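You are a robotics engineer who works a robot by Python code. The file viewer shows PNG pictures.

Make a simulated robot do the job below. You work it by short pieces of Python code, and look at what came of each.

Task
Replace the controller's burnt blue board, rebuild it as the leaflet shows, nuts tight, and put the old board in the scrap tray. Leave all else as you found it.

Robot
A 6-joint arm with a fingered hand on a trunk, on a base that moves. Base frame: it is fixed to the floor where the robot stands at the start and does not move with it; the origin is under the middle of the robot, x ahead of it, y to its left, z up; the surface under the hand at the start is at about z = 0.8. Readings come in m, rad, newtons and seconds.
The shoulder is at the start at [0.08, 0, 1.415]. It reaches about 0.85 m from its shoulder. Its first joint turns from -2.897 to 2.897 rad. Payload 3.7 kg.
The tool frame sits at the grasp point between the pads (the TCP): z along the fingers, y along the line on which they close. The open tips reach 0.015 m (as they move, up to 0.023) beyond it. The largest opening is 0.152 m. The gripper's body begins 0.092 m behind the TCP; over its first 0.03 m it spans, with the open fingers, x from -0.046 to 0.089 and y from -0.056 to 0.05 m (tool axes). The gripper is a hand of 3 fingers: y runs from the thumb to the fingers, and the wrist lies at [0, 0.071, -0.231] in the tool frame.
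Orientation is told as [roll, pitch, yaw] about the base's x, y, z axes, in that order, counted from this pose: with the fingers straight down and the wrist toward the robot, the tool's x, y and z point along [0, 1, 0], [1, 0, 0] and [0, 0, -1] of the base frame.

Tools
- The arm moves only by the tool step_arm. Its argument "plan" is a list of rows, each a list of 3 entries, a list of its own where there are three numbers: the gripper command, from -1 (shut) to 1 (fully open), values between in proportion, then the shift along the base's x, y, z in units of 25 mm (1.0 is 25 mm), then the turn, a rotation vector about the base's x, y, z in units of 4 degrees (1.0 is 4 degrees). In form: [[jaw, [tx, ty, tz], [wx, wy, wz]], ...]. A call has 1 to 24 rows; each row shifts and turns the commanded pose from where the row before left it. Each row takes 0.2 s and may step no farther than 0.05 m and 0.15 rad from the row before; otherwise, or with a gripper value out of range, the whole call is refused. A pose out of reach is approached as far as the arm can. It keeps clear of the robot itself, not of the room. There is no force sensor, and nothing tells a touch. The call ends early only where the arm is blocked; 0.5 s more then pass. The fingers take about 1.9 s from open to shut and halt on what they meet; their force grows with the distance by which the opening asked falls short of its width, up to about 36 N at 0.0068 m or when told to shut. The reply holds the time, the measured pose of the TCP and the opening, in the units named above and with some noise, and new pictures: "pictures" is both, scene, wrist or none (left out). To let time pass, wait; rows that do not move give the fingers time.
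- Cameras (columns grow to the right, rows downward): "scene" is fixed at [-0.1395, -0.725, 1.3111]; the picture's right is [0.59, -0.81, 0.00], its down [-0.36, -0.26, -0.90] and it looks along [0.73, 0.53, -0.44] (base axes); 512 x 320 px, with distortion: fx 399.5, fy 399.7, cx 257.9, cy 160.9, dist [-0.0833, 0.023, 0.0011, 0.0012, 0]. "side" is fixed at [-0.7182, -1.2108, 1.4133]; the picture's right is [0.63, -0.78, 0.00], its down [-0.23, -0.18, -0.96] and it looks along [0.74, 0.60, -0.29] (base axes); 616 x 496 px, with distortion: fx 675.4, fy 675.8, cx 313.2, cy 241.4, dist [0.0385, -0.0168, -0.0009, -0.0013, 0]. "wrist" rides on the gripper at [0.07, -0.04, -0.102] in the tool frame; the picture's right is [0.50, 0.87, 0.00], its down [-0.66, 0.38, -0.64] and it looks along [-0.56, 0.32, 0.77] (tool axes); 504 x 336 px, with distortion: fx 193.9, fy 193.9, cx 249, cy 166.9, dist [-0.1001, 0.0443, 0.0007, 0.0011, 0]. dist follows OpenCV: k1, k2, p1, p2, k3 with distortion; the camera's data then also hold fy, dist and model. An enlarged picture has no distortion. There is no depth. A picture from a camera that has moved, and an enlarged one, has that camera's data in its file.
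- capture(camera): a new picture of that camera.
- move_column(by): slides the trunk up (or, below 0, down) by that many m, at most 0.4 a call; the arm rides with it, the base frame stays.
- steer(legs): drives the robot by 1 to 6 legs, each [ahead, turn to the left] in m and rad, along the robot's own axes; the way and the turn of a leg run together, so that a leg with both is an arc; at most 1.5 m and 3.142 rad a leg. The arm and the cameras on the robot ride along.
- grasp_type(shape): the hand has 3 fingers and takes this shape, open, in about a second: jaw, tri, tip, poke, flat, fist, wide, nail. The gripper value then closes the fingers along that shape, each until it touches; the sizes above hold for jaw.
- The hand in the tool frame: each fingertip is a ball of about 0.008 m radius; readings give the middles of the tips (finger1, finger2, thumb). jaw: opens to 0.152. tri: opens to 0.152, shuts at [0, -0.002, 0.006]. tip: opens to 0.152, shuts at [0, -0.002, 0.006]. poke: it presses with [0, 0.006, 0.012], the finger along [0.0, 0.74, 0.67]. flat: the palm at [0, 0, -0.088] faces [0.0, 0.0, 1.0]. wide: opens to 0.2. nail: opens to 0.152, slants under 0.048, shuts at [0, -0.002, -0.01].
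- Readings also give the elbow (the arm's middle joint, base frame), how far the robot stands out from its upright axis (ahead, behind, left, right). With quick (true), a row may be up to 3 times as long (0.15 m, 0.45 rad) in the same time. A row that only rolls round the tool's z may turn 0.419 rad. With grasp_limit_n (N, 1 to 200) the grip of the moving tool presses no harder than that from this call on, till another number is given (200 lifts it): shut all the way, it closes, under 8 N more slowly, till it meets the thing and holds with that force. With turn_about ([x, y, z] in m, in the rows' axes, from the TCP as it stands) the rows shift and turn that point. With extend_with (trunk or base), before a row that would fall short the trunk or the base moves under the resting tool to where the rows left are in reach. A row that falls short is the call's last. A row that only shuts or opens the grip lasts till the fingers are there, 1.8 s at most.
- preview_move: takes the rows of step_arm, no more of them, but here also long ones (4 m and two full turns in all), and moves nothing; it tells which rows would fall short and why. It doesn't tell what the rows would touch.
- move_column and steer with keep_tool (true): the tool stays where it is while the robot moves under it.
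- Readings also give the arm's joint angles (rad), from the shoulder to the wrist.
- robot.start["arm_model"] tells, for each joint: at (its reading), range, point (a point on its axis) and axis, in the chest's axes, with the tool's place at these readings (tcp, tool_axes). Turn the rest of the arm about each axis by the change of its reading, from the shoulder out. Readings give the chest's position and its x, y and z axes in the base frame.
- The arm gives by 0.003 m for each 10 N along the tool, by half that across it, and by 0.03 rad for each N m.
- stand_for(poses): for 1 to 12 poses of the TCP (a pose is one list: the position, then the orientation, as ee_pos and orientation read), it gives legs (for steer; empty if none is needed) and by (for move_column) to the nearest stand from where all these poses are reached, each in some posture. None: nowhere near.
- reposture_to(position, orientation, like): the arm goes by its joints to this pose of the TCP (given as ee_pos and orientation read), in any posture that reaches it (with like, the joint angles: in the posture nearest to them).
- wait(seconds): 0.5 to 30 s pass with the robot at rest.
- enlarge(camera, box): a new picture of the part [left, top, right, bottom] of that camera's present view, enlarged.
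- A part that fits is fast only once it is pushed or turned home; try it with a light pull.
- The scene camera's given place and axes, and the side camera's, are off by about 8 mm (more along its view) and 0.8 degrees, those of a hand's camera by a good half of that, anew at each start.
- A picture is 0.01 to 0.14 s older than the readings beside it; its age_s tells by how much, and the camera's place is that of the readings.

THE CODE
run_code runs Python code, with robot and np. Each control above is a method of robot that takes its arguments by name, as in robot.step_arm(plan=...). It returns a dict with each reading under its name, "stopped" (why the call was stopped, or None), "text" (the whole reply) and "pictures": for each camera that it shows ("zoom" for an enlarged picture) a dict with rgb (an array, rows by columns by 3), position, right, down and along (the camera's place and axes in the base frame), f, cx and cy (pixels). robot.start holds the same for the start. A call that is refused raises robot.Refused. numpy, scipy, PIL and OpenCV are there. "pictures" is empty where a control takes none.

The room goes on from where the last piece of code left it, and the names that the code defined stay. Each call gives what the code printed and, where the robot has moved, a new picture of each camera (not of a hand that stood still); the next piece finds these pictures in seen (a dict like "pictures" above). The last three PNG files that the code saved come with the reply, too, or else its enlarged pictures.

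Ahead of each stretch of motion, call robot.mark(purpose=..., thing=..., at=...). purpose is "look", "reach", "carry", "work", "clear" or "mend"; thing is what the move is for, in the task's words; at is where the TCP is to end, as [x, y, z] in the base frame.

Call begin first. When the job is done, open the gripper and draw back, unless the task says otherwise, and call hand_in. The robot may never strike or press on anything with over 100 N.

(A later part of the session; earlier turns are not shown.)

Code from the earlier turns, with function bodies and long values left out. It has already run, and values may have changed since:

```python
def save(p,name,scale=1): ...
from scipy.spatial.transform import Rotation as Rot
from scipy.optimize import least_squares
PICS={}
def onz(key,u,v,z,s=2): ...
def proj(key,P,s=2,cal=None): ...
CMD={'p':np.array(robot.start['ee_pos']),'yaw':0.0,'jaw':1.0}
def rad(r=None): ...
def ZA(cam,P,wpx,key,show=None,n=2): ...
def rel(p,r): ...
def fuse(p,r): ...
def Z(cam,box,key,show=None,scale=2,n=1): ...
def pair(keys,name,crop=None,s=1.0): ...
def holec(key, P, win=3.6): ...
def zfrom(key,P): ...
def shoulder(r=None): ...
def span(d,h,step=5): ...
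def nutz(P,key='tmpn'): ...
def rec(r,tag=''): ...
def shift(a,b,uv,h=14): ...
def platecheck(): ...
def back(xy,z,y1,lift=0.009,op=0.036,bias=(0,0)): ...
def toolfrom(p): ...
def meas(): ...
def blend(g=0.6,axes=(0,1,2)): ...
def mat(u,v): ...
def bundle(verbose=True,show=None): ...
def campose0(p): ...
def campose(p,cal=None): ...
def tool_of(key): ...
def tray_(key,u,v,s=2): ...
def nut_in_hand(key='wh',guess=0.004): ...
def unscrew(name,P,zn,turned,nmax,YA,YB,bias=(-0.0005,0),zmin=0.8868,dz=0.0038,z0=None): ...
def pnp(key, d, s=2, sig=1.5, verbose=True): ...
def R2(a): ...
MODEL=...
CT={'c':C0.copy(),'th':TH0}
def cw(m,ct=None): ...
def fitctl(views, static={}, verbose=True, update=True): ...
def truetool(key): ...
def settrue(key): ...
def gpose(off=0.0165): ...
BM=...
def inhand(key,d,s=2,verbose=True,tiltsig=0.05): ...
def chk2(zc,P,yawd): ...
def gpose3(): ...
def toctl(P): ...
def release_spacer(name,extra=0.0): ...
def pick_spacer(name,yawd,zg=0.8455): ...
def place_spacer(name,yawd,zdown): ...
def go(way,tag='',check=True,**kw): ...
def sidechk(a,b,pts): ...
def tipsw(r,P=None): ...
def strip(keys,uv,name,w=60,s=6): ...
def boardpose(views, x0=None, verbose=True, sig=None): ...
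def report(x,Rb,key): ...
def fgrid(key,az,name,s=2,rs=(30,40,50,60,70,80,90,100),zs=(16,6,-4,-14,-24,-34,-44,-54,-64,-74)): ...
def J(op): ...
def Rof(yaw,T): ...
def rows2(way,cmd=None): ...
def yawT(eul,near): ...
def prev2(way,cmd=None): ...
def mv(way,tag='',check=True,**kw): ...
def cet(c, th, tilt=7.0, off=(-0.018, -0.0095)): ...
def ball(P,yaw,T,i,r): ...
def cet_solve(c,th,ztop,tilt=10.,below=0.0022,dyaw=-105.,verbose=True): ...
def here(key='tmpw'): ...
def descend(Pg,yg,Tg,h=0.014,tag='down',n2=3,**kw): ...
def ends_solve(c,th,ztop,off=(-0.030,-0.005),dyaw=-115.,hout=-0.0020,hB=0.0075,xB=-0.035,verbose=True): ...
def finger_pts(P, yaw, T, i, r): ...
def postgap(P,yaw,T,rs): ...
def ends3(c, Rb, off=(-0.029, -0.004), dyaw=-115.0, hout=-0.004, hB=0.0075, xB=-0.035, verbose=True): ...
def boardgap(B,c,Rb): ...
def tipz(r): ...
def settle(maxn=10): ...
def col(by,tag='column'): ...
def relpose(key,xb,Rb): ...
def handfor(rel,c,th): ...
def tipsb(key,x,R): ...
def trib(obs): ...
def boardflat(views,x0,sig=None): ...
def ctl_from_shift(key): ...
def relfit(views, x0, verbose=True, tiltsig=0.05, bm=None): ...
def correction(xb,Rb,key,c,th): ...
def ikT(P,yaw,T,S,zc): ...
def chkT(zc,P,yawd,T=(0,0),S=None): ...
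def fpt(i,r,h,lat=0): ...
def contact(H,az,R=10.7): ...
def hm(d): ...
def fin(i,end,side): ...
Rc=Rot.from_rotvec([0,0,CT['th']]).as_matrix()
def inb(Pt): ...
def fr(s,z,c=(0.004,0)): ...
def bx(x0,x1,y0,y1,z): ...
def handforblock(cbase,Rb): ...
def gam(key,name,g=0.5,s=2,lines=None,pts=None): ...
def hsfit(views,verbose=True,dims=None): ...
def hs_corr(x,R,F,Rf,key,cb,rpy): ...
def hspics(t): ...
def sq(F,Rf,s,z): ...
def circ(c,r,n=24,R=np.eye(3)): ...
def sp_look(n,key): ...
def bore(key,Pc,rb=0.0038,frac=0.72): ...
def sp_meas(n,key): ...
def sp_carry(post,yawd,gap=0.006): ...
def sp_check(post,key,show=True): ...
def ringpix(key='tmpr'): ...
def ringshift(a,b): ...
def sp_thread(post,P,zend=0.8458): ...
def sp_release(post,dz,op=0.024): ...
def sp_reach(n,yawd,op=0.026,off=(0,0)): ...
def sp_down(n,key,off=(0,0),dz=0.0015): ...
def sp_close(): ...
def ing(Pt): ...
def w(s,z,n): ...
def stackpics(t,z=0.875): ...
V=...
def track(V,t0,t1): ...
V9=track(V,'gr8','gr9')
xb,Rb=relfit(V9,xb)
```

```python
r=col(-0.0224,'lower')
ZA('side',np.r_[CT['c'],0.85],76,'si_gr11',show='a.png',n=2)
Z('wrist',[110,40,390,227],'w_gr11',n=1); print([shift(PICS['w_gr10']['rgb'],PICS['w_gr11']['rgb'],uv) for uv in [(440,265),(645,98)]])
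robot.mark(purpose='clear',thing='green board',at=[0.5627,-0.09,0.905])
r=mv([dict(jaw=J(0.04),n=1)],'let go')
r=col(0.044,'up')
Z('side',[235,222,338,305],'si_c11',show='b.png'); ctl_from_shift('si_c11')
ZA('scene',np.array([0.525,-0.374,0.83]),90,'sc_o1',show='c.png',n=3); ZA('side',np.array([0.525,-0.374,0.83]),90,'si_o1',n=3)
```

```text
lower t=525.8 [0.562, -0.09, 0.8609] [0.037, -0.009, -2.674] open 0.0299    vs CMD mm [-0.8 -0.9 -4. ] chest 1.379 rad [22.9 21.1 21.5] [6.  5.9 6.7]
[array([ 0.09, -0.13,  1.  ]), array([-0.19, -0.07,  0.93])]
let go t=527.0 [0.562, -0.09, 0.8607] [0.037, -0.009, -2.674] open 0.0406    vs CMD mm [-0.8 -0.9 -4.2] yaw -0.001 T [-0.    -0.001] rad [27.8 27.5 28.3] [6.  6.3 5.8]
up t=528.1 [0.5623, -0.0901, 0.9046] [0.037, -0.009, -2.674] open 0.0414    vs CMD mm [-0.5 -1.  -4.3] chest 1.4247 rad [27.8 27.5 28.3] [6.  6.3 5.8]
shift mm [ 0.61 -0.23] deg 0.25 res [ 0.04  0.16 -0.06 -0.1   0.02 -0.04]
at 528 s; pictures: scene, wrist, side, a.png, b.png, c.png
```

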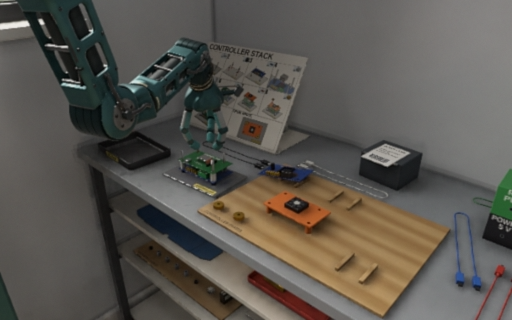

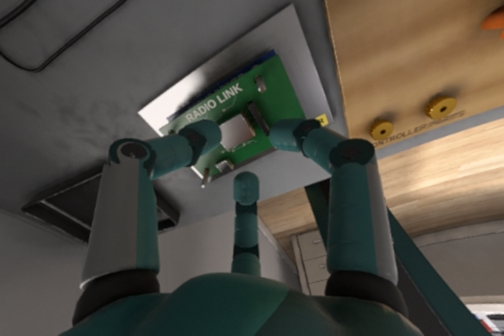

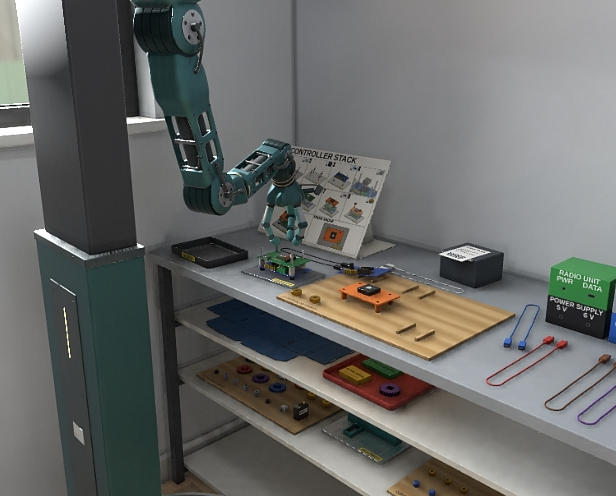

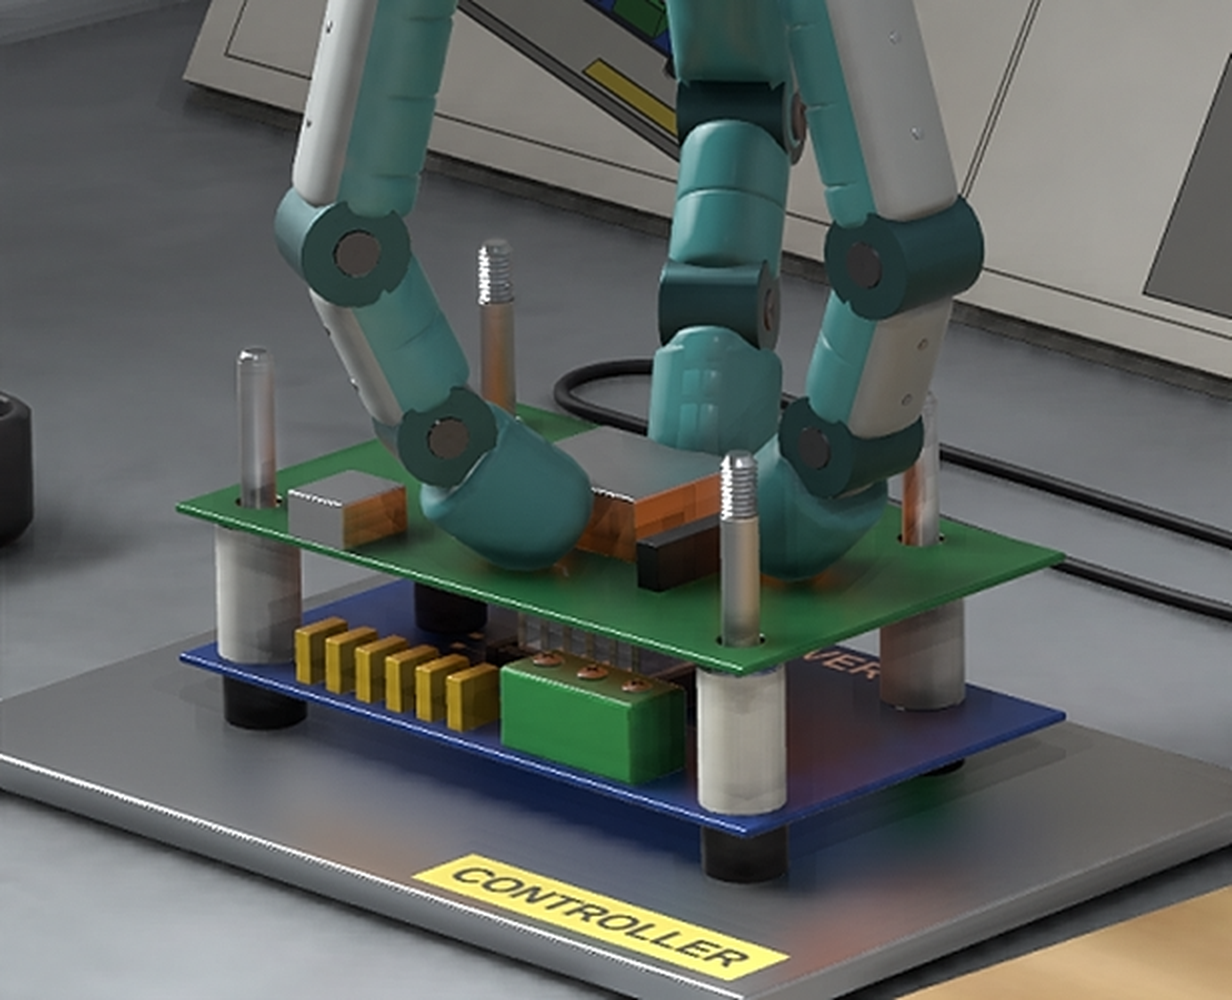

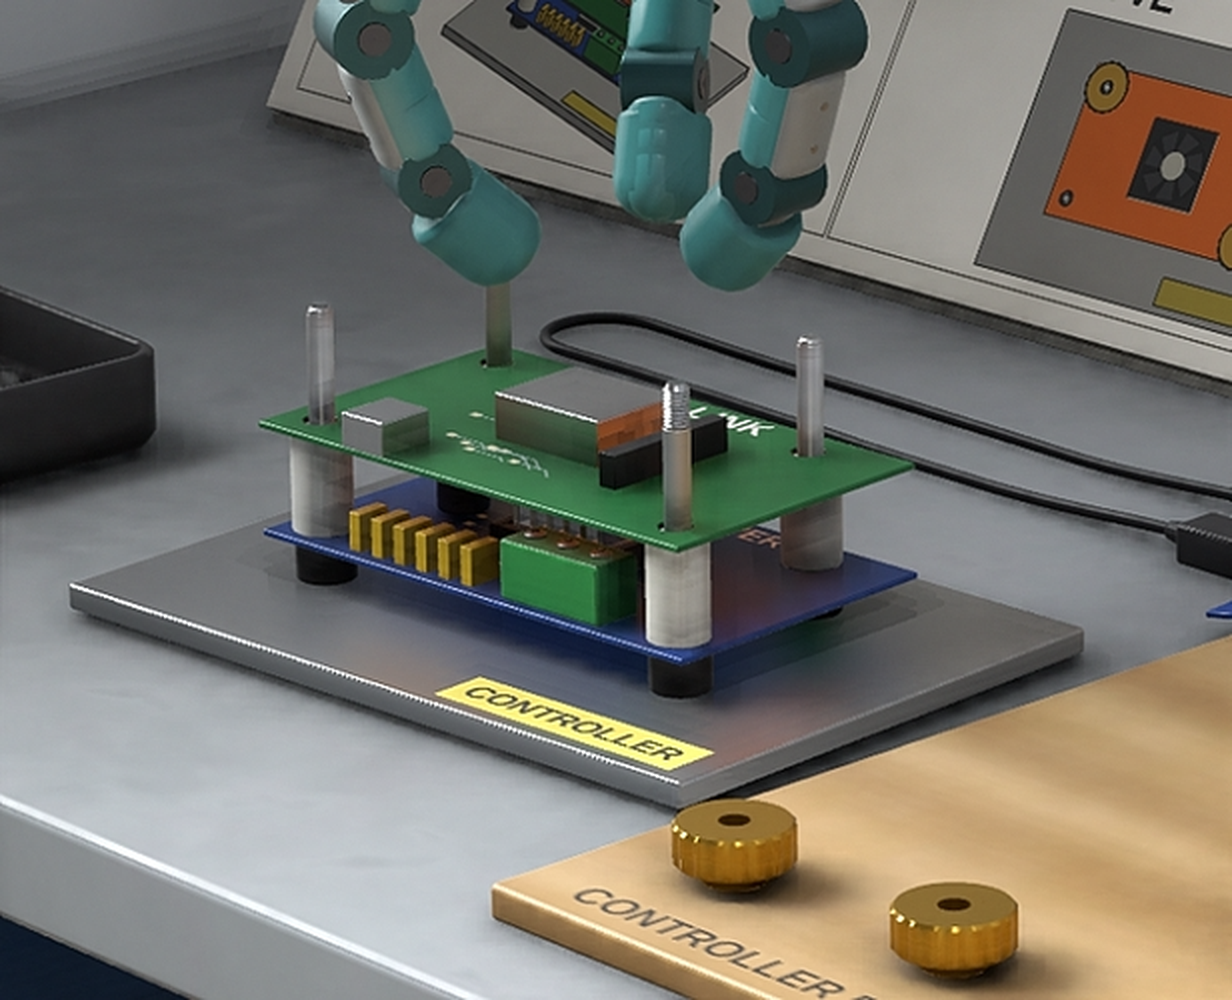

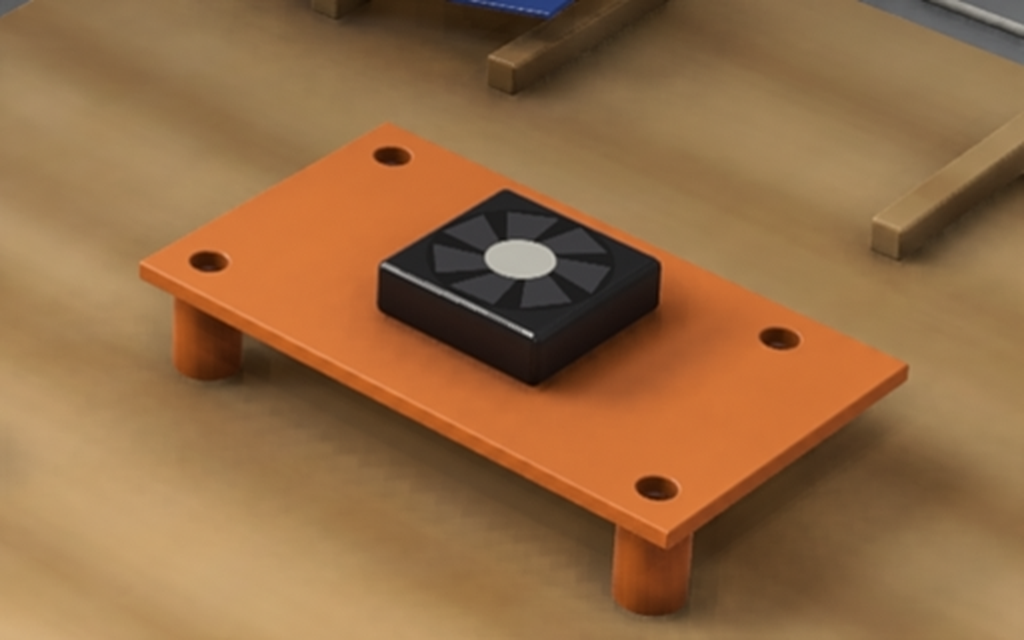

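```python
save(PICS['si_o1'],'b.png',2)
VO={'sc_o1':dict(cFL=(139,263),cFR=(668,535),cBR=(909,365),cBL=(388,122),hFL=(209,261),hFR=(657,487),hBR=(779,338),hBL=(392,156))}
def flatfit(V,z,x0):
    def e(v):
        R=Rot.from_rotvec([0,0,v[2]]).as_matrix()
        return np.concatenate([(proj(k,np.r_[v[:2],z]+R@np.array(BM[n] if isinstance(n,str) else n))-uv) for k,d in V.items() for n,uv in d.items()])
    s=least_squares(e,x0,x_scale=1e-3); print('flat',s.x[:2].round(4),np.degrees(s.x[2]).round(2),'rms %.1f'%np.sqrt((s.fun**2).mean())); return np.r_[s.x[:2],z],s.x[2]
Co,yO=flatfit(VO,0.8320,[0.525,-0.374,-0.16]); RO=Rot.from_rotvec([0,0,yO]).as_matrix()
print([((onz('sc_o1',*uv,0.844)-Co)@RO*1e3).round(1)[:2].tolist() for uv in [(378,263),(536,340),(662,261),(506,188),(521,259)]])
HO=np.array([0,0.0044,0.0163]); Pg=Co+RO@HO; yg=yO+np.radians(-150)
Ps=np.r_[CT['c'],0.8687]+Rc@HO; ys=np.degrees(CT['th'])-150
print(Pg,np.degrees(yg))
for zc in [1.36,1.39,1.425]:
    print(zc,chkT(zc,Pg,np.degrees(yg)),chkT(zc,Pg+[0,0,0.08],np.degrees(yg)),'| stack',chkT(zc,Ps+[0,0,0.05],ys),chkT(zc,Ps,ys))
```

```text
flat [ 0.5254 -0.3742] -9.25 rms 1.0
[[-19.9, 18.8], [-19.7, -19.8], [18.8, -19.9], [18.8, 18.6], [0.4, 0.0]]
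[ 0.5261 -0.3699  0.8483] -159.25237483802275
1.36 ok(m0.56 el1.60 err0.0) ok(m0.32 el1.81 err0.0) | stack ok(m0.09 el1.95 err0.0) ok(m0.12 el1.83 err0.0)
1.39 ok(m0.65 el1.49 err0.0) ok(m0.41 el1.74 err0.0) | stack ok(m0.11 el1.88 err0.0) ok(m0.14 el1.74 err0.0)
1.425 ok(m0.76 el1.36 err0.0) ok(m0.51 el1.64 err0.0) | stack ok(m0.13 el1.78 err0.0) ok(m0.17 el1.63 err0.0)
at 528 s; pictures: b.png
```

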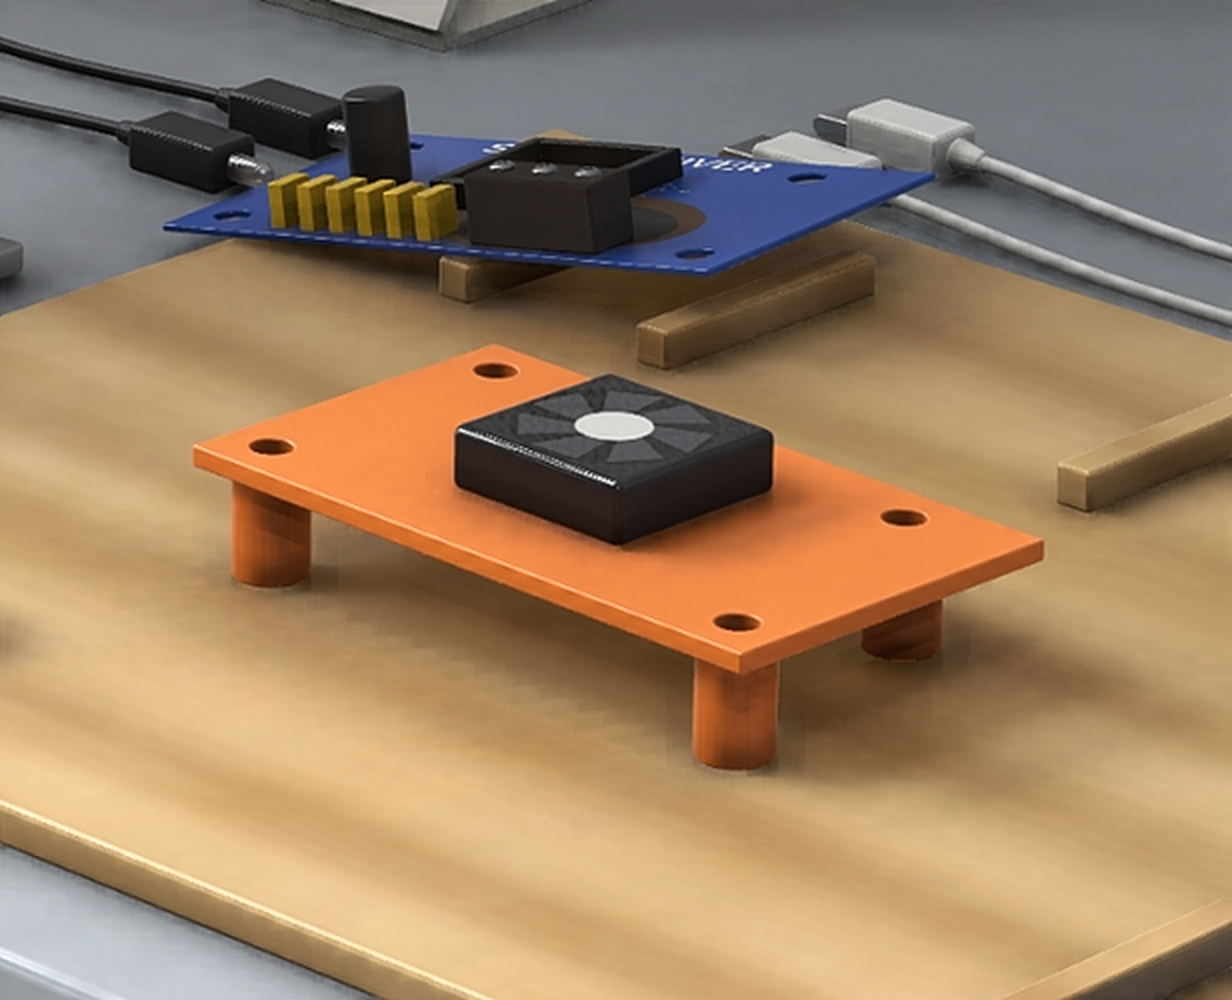

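```python
robot.mark(purpose='reach',thing='orange fan board',at=Pg.tolist())
p0=CMD['p'].copy(); y0=CMD['yaw']; T0=CMD['T'].copy()
def w(s,z,n): return dict(p=[*(p0[:2]+s*(Pg[:2]-p0[:2])),z],yaw=y0+s*(yg-y0),T=T0*(1-s),jaw=J(0.06),n=n)
r=mv([w(0.05,0.911,1),w(0.3,0.911,2),w(0.87,0.895,5),w(0.96,0.886,1),w(0.995,0.877,1),w(1,0.871,1)],'over orange')
P,y,T=here(); print(((P-Co)@RO*1e3).round(1),np.degrees(y-yO),T)
Z('wrist',[110,40,390,227],'w_o2',show='c.png',n=2)
print({n:proj('w_o2',Co+RO@np.array(BM[n])).round(0).tolist() for n in ['cBR','hBR','hFL','cFL','hFR']})
```

```text
over orange t=530.7 [0.5249, -0.3706, 0.8679] [0.0, 0.0, -2.778] open 0.0614    vs CMD mm [-1.2 -0.7 -3.1] yaw 0.001 T [0. 0.] rad [38.4 37.5 38.2] [6.6 5.1 5.7]
[-1.1  3.3 35.5] -149.94766530847573 [ 0.0007 -0.0002]
{'cBR': [709.0, 18.0], 'hBR': [615.0, 135.0], 'hFL': [392.0, 482.0], 'cFL': [385.0, 514.0], 'hFR': [755.0, 317.0]}
at 531 s; pictures: scene, wrist, side, c.png
```

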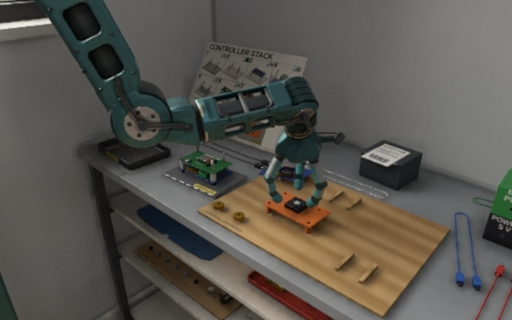

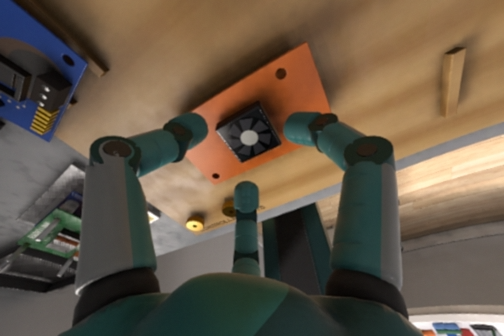

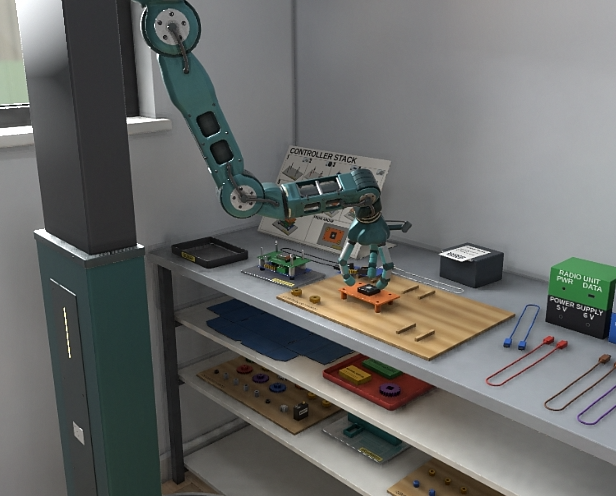

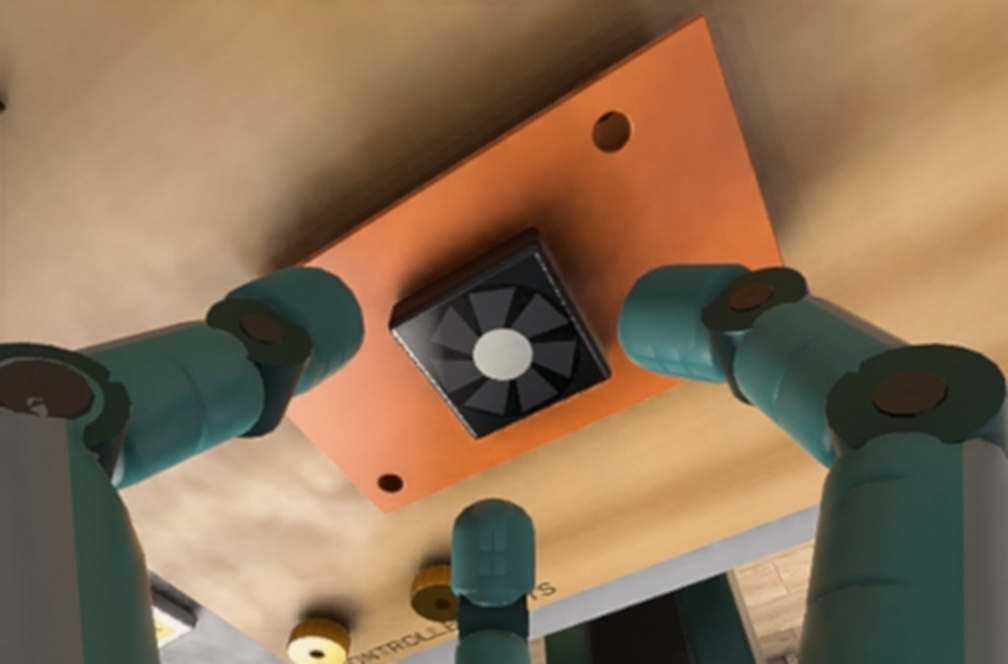

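```python
VO['w_o2']=dict(cBR=(705,15),hBR=(612,131),hFL=(390,483),cFL=(385,514))
x_,R_=boardpose(VO,np.r_[Co,0,0,yO]); Pw,E=truetool('w_o2'); d=(Pw-x_[:3])@R_; print((d*1e3).round(1))
dp=RO@(np.array([0,0.0044,0.0166])-d)*[0.6,0.6,1]
r=mv([dict(dp=dp*[1,1,0.5],n=1),dict(dp=dp*[0,0,0.35],n=1),dict(dp=dp*[0,0,0.15],n=1)],'down')
P,y,T=here(); print(((P-x_[:3])@RO*1e3).round(1),np.degrees(y-yO),T)
Z('wrist',[110,40,390,227],'w_o3',show='c.png',n=2); ZA('side',np.array([0.525,-0.374,0.835]),90,'si_o3',show='b.png',n=2)
```

```text
centre [ 0.5259 -0.374   0.8317] rpy deg [ 0.17 -0.2  -9.12] rms 0.7 sd [0.15 0.11 0.14 0.12 0.2  0.1 ]
[-1.5  3.1 35.8]
down t=531.7 [0.5282, -0.3711, 0.8497] [-0.001, 0.001, -2.78] open 0.0614    vs CMD mm [ 1.1 -1.8 -2.1] yaw -0.001 T [ 0.001 -0.001] rad [38.4 37.5 38.2] [6.6 5.1 5.7]
[ 0.2  3.3 17.9] -150.04227901697286 [ 0.0009 -0.0009]
at 532 s; pictures: scene, wrist, side, c.png, b.png
```

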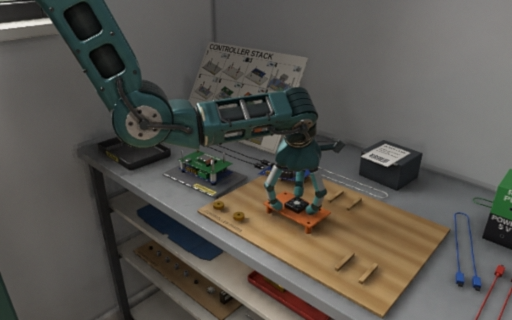

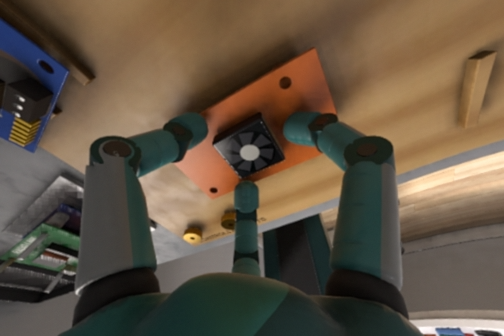

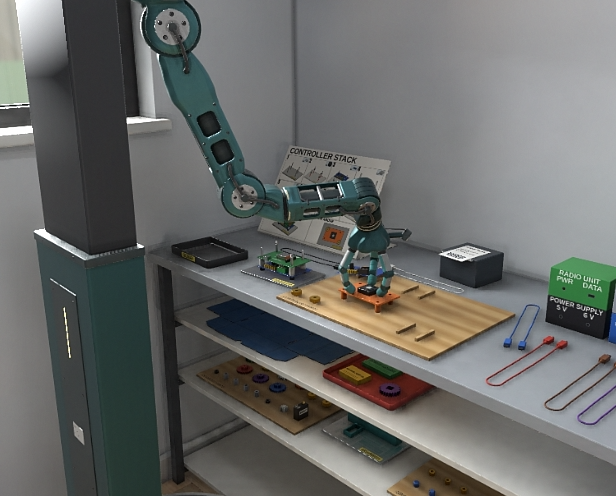

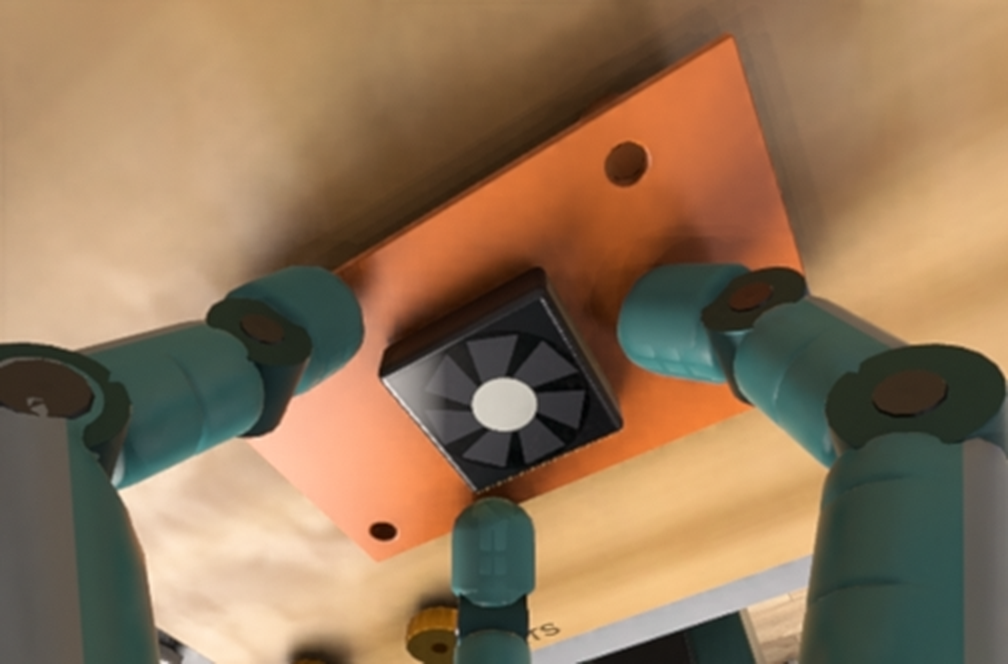

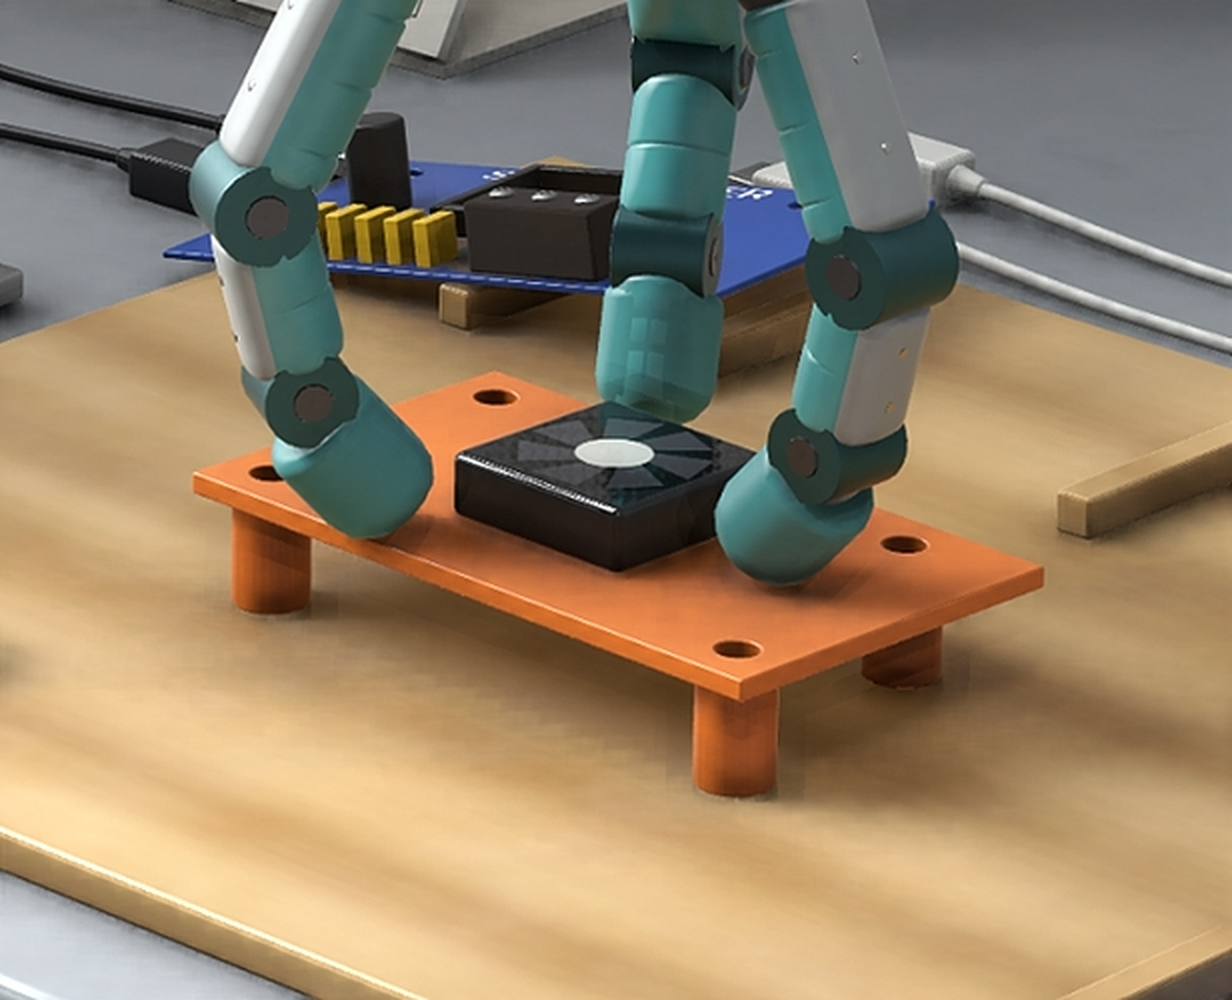

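```python
r=mv([dict(dp=[0,0.0009,-0.0017],n=1),dict(jaw=J(0.040),n=1)],'close',grasp_limit_n=9)
P,y,T=here(); print(((P-x_[:3])@RO*1e3).round(1))
Z('wrist',[110,40,390,227],'w_o4',n=1); rr=rad()[0]; assert rr.min()>28.8, rr
robot.mark(purpose='carry',thing='orange fan board',at=Ps.tolist())
r=col(0.010,'lift')
Z('wrist',[110,40,390,227],'w_o5',show='c.png',n=2); ZA('side',np.array([0.525,-0.374,0.835]),90,'si_o5',show='b.png',n=2)
print([shift(PICS['w_o4']['rgb'],PICS['w_o5']['rgb'],uv) for uv in [(630,165),(383,531),(505,404)]])
```

```text
close t=532.9 [0.5265, -0.3706, 0.8473] [0.002, 0.003, -2.779] open 0.0471    vs CMD mm [-0.6 -2.2 -2.8] yaw 0.000 T [-0.001 -0.004] rad [30.3 29.6 31.2] [4.9 5.7 5.9]
[-0.8  4.2 15.5]
lift t=533.7 [0.5269, -0.369, 0.8575] [0.002, 0.001, -2.779] open 0.0467    vs CMD mm [-0.2 -0.6 -2.6] chest 1.435 rad [28.5 29.6 31.2] [5.4 5.7 5.9]
[array([-0.17, -0.01,  1.  ]), array([ 0.13, -0.28,  0.99]), array([-0.24, -0.19,  0.99])]
at 534 s; pictures: scene, wrist, side, c.png, b.png
```

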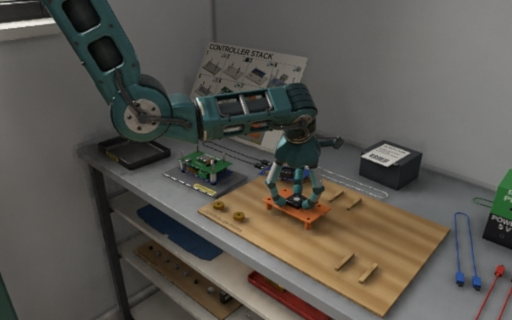

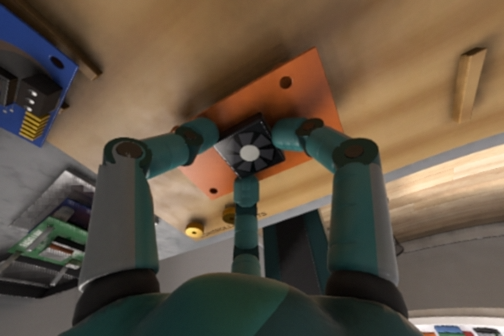

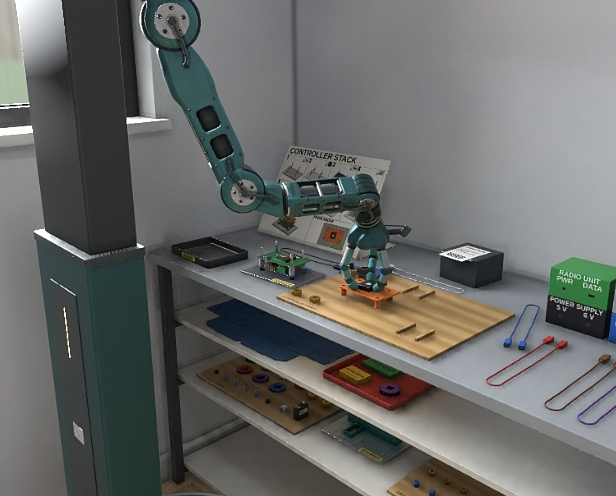

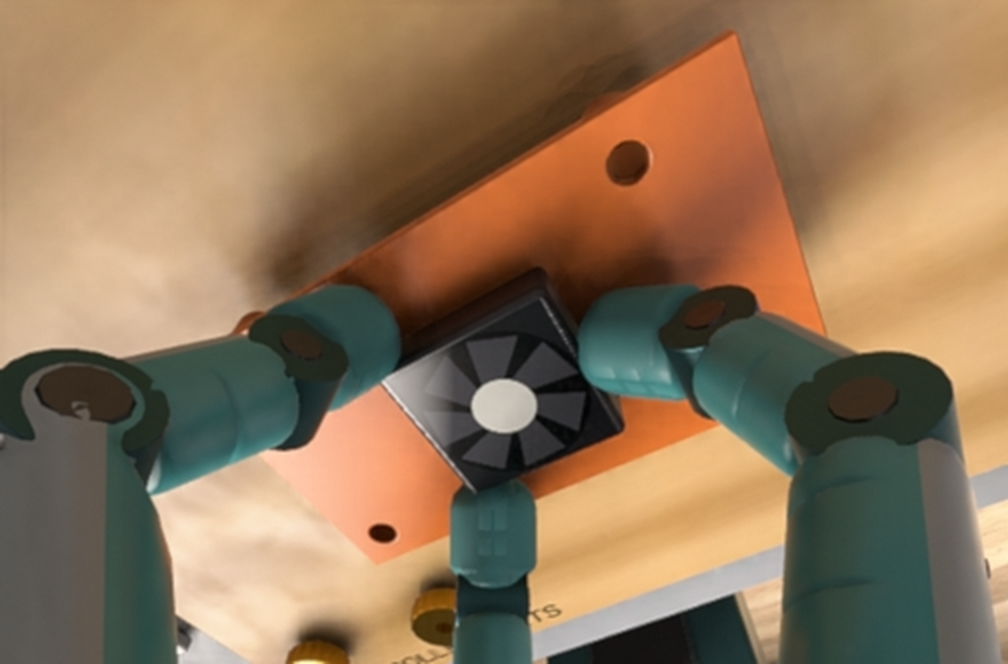

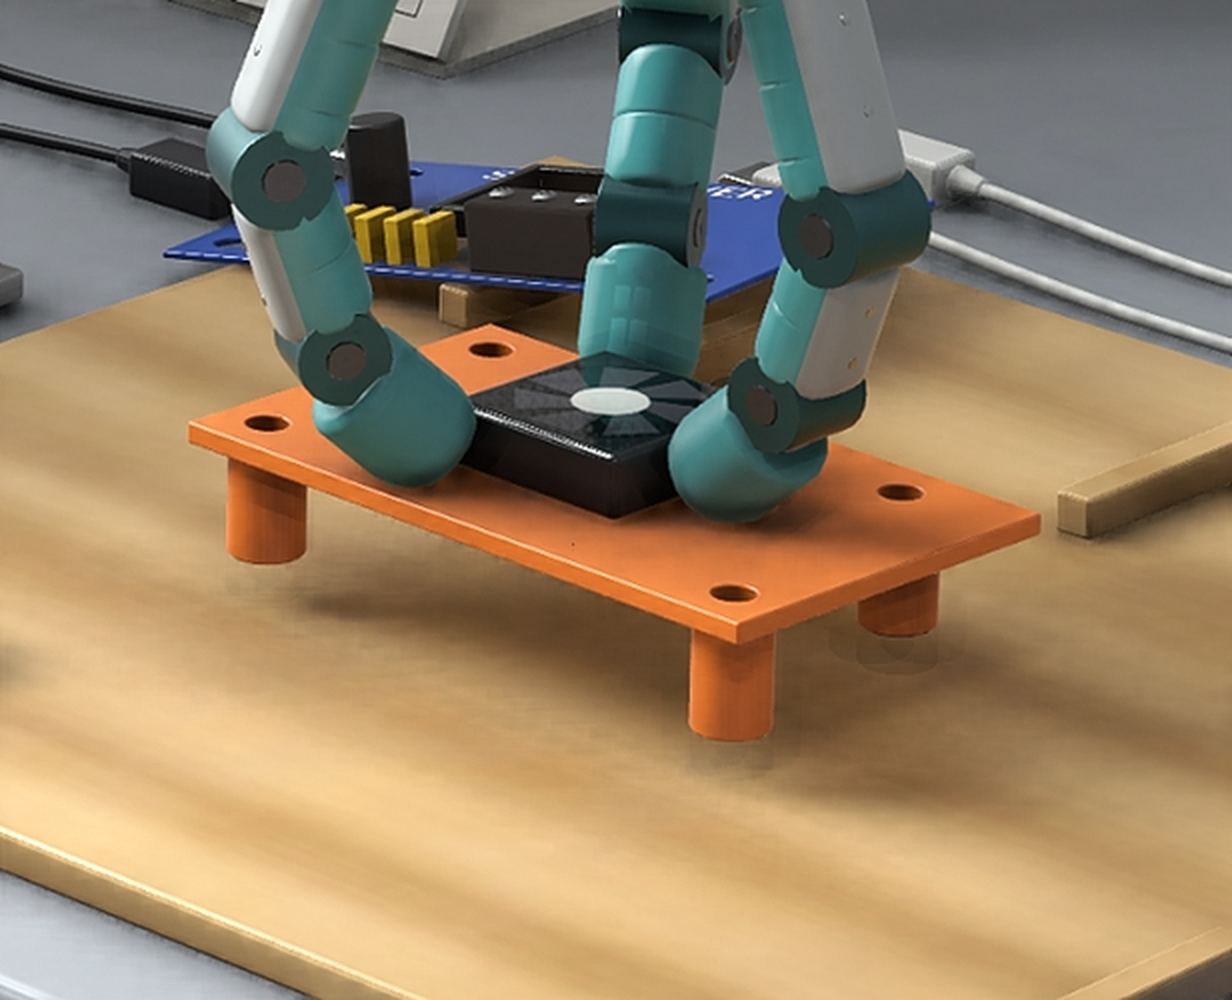

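```python
xi=inhand('w_o5',dict(cBR=(736,35),hBR=(628,162),hFL=(382,533),cFL=(377,564)))
Pt=np.r_[CT['c'],0.929]-Rc@np.array([xi[0]*0.5,xi[1],0])+[0.0012,0.001,0]; yt=CT['th']+np.radians(-150)-xi[5]
p0=CMD['p'].copy(); y0=CMD['yaw']
def w(s,z,n): return dict(p=[*(p0[:2]+s*(Pt[:2]-p0[:2])),z],yaw=y0+s*(yt-y0),T=[0,0],n=n)
r=mv([w(0.02,0.872,1),w(0.08,0.893,1),w(0.28,0.926,2),w(0.5,0.94,2),w(0.88,0.941,4),w(0.96,0.939,1),w(0.995,0.935,1),w(1,Pt[2],1)],'carry')
stackpics('o6',0.885)
print([shift(PICS['w_o5']['rgb'],PICS['w_o6']['rgb'],uv) for uv in [(630,165),(383,531),(505,404)]])
```

```text
board in hand (board axes, from TCP) mm [  0.93  -3.25 -16.16] rot deg [ 0.78  0.16 -0.  ] rms 0.9 sd [0.2  0.12 0.58 1.42 2.31 0.18]
carry t=536.6 [0.5625, -0.0744, 0.9268] [0.004, -0.006, -2.679] open 0.0465    vs CMD mm [-0.6 -1.7 -2.2] yaw -0.004 T [-0.006  0.004] rad [28.5 29.6 30.2] [5.4 5.7 5.8]
w_ {'pFL': [397.0, 443.0], 'pFR': [734.0, 292.0], 'pBL': [271.0, 318.0], 'pBR': [597.0, 112.0]}
sc_ {'pFL': [218.0, 358.0], 'pFR': [625.0, 485.0], 'pBL': [423.0, 241.0], 'pBR': [779.0, 393.0]}
si_ {'pFL': [253.0, 545.0], 'pFR': [736.0, 648.0], 'pBL': [494.0, 437.0], 'pBR': [918.0, 586.0]}
[array([-0.14, -0.23,  0.98]), array([ 0.05, -0.01,  0.97]), array([-0.09, -0.15,  0.99])]
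at 537 s; pictures: scene, wrist, side, c.png, a.png, b.png
```

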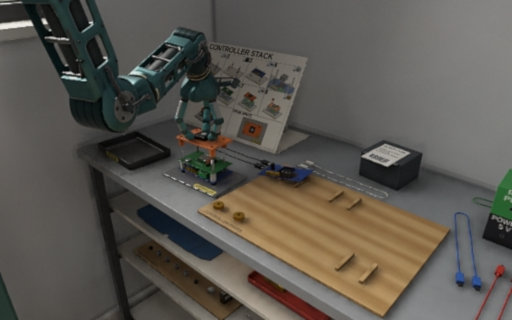

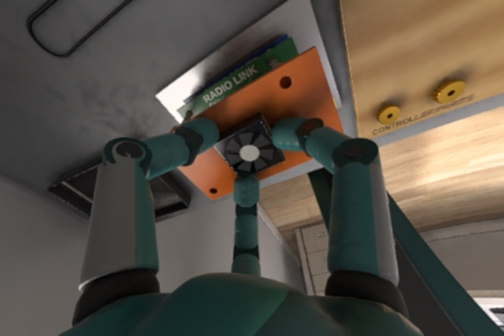

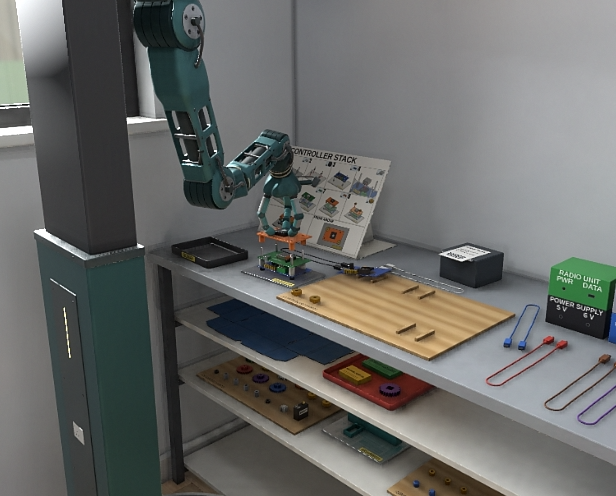

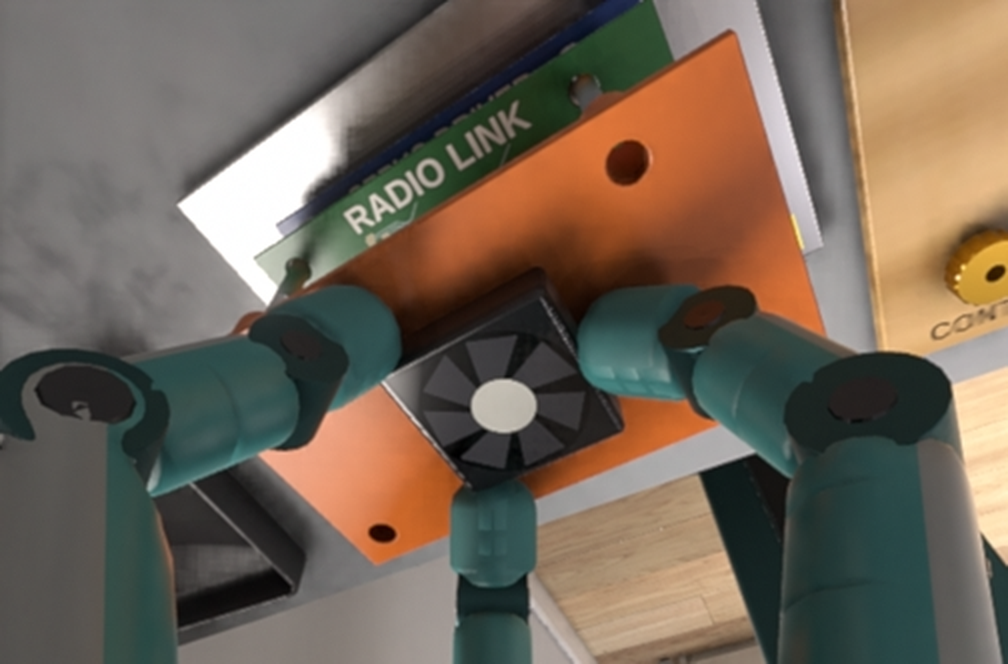

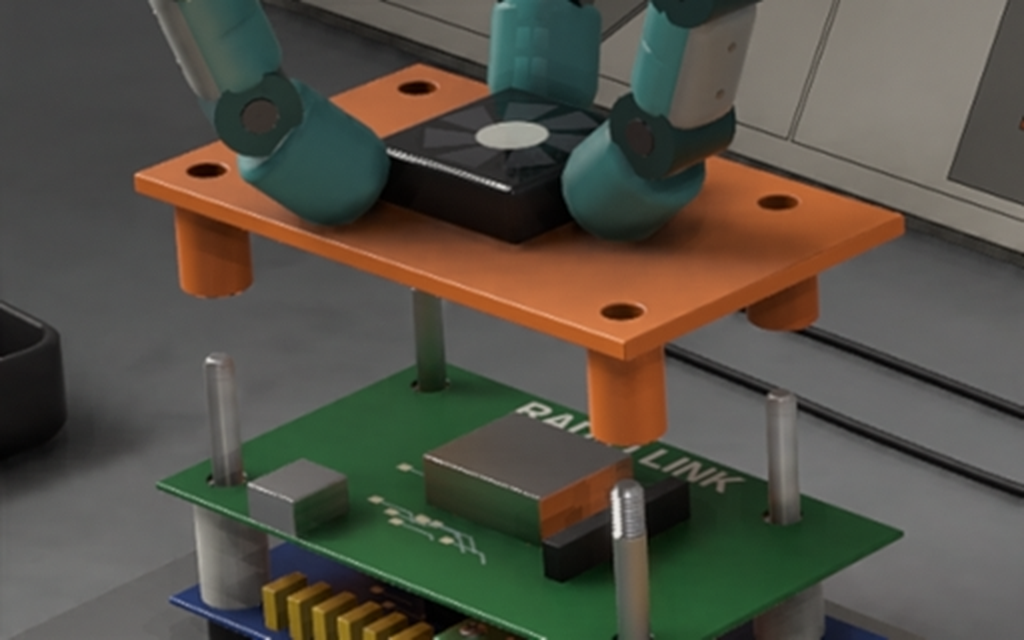

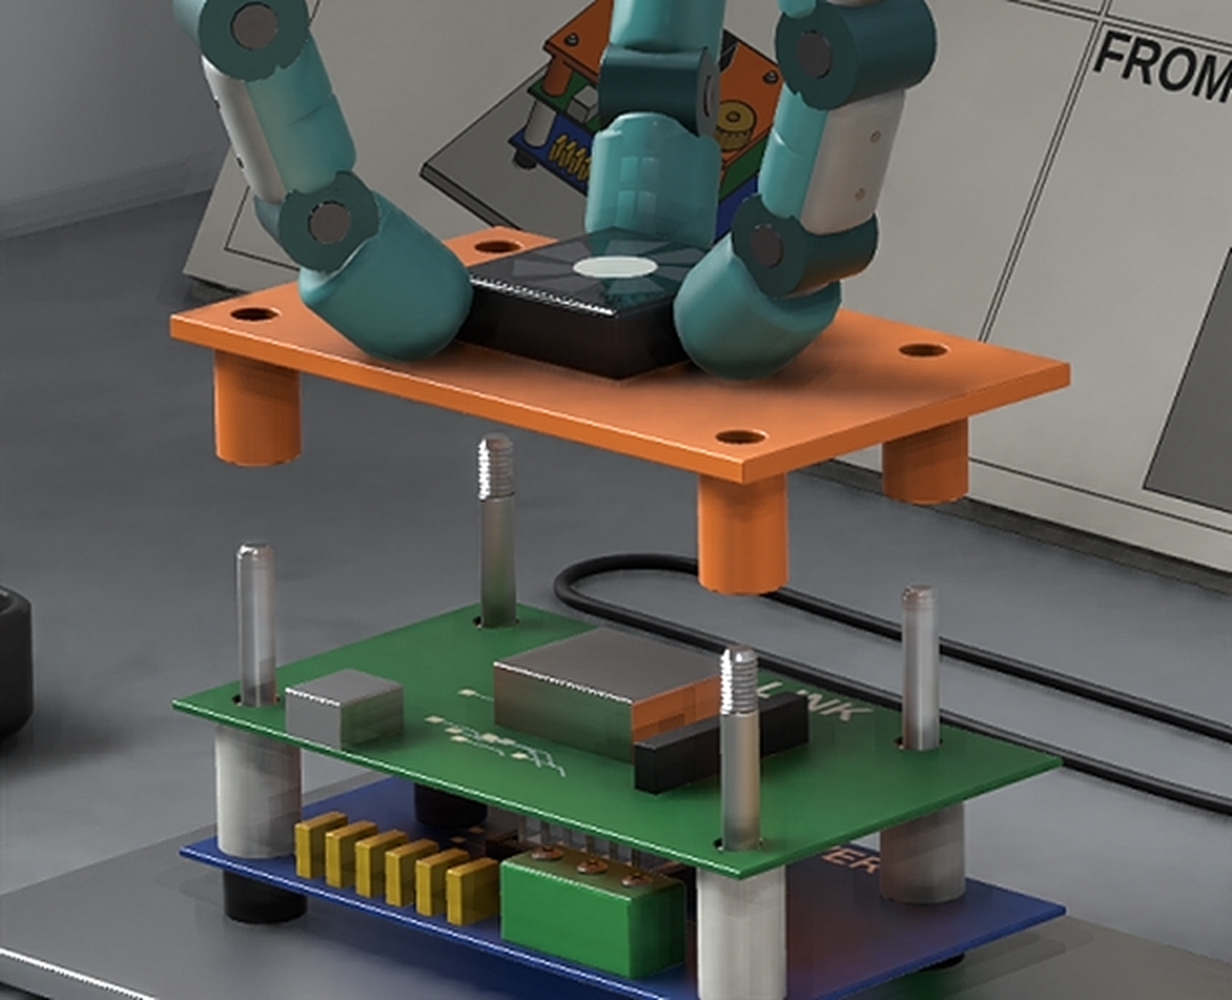

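```python
for n in ['FL','FR','BL','BR']: MODEL['g'+n]=np.r_[MODEL['p'+n][:2],0.8447]
V={'w_o6':(dict(cBR=(736,35),hBR=(628,162),hFL=(382,533),cFL=(377,564)),dict(plBL=(176,205),plFR=(823,247),gBR=(586,88),gBL=(298,267))),
'sc_o6':(dict(cFL=(134,175),cFR=(624,343),cBR=(905,215),cBL=(419,64),hFL=(207,170),hFR=(622,311),hBR=(777,202),hBL=(417,88)),dict(pFL=(219,357),pFR=(627,484),pBR=(781,393),gBL=(431,386),gBR=(785,518),gFL=(229,481))),
'si_o6':(dict(cFL=(169,316),cFR=(744,463),cBR=(1070,364),hFL=(254,314),hFR=(741,437),hBR=(924,350),hBL=(498,246)),dict(pFL=(254,544),pFR=(738,648),pBR=(919,587),pBL=(495,436)))}
xb,Rb=relfit(V,np.r_[CT['c'],0.91,0,0,CT['th']])
print({n:((xb[:3]+Rb@(np.array(BM['h'+n])-[0,0,0.024])-cw('p'+n))*1e3).round(1).tolist() for n in ['FL','FR','BL','BR']})
```

```text
w_o6 [[0.9, -1.6], [0.1, 2.1], [0.3, -0.5], [-2.1, 0.4], [0.4, -1.0], [-1.0, -1.8], [-1.4, 0.8], [1.9, 1.2]]
   sc_o6 [[0.8, -1.3], [1.3, -0.2], [-3.0, 0.6], [-1.7, -0.6], [1.2, 0.8], [0.5, 0.8], [-0.1, 0.4], [0.4, 0.1], [-0.2, -0.1], [-1.2, -0.5], [-1.3, -1.0], [2.5, 1.2], [-0.6, -0.4], [0.8, 0.2]]
   si_o6 [[0.8, -0.3], [0.2, -0.6], [-1.4, -0.9], [1.4, 0.4], [0.1, 0.5], [-1.6, 0.0], [-0.9, 0.8], [0.6, 0.9], [-0.5, -0.3], [0.3, -1.4], [0.5, 1.0]]
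centre-CT mm [ 0.31 -1.03] z 0.9116 roll pitch dyaw deg [-0.54  0.39 -0.09] sd [0.24 0.22 0.14 0.06 0.11 0.07]
    FL [ 0.6 -1.  39.5]
    FR [ 0.4 -1.  34.7]
    BL [ 0.2 -1.1 33.3]
    BR [ 0.  -1.1 40. ]
{'FL': [0.4, -1.2, 15.5], 'FR': [0.3, -1.2, 10.7], 'BL': [0.0, -1.3, 9.3], 'BR': [-0.1, -1.3, 16.0]}
at 537 s; pictures: none, as the robot has not moved
```

```python
r=mv([dict(dp=[-0.0001,0.0011,0],n=1)],'align')
stackpics('o7',0.885); V7=track(V,'o6','o7')
xb,Rb=relfit(V7,xb,verbose=False)
off={n:((xb[:3]+Rb@(np.array(BM['h'+n])-[0,0,0.024])-cw('p'+n))*1e3).round(1) for n in ['FL','FR','BL','BR']}; print(off,xb[2])
if max(np.hypot(*v[:2]) for v in off.values())<0.8:
    r=col(-0.0195,'thread'); stackpics('o8',0.885)
    print([shift(PICS['w_o7']['rgb'],PICS['w_o8']['rgb'],uv) for uv in [(630,165),(383,531),(505,404)]])
```

```text
align t=537.0 [0.563, -0.0722, 0.9272] [0.004, -0.004, -2.679] open 0.0465    vs CMD mm [-0.  -0.6 -1.8] yaw -0.004 T [-0.005  0.002] rad [28.5 29.6 30.2] [5.4 5.7 5.8]
w_ {'pFL': [404.0, 444.0], 'pFR': [742.0, 293.0], 'pBL': [279.0, 318.0], 'pBR': [606.0, 113.0]}
sc_ {'pFL': [218.0, 358.0], 'pFR': [625.0, 485.0], 'pBL': [423.0, 241.0], 'pBR': [779.0, 393.0]}
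si_ {'pFL': [253.0, 545.0], 'pFR': [736.0, 648.0], 'pBL': [494.0, 437.0], 'pBR': [918.0, 586.0]}
{'FL': array([ 0.5,  0.3, 15.2]), 'FR': array([ 0.4,  0.3, 10.4]), 'BL': array([0.1, 0.3, 9.2]), 'BR': array([-0. ,  0.3, 15.8])} 0.9113708228894793
thread t=538.0 [0.5625, -0.0732, 0.9071] [0.004, -0.003, -2.679] open 0.0464    vs CMD mm [-0.5 -1.6 -2.4] chest 1.4167 rad [28.5 29.6 30.2] [5.4 5.7 5.8]
w_ {'pFL': [394.0, 483.0], 'pFR': [764.0, 327.0], 'pBL': [255.0, 354.0], 'pBR': [615.0, 131.0]}
sc_ {'pFL': [218.0, 358.0], 'pFR': [625.0, 485.0], 'pBL': [423.0, 241.0], 'pBR': [779.0, 393.0]}
si_ {'pFL': [253.0, 545.0], 'pFR': [736.0, 648.0], 'pBL': [494.0, 437.0], 'pBR': [918.0, 586.0]}
[array([-0.01, -0.07,  1.  ]), array([ 0.2 , -0.04,  1.  ]), array([ 0.02, -0.03,  1.  ])]
at 538 s; pictures: scene, wrist, side, c.png, a.png, b.png
```

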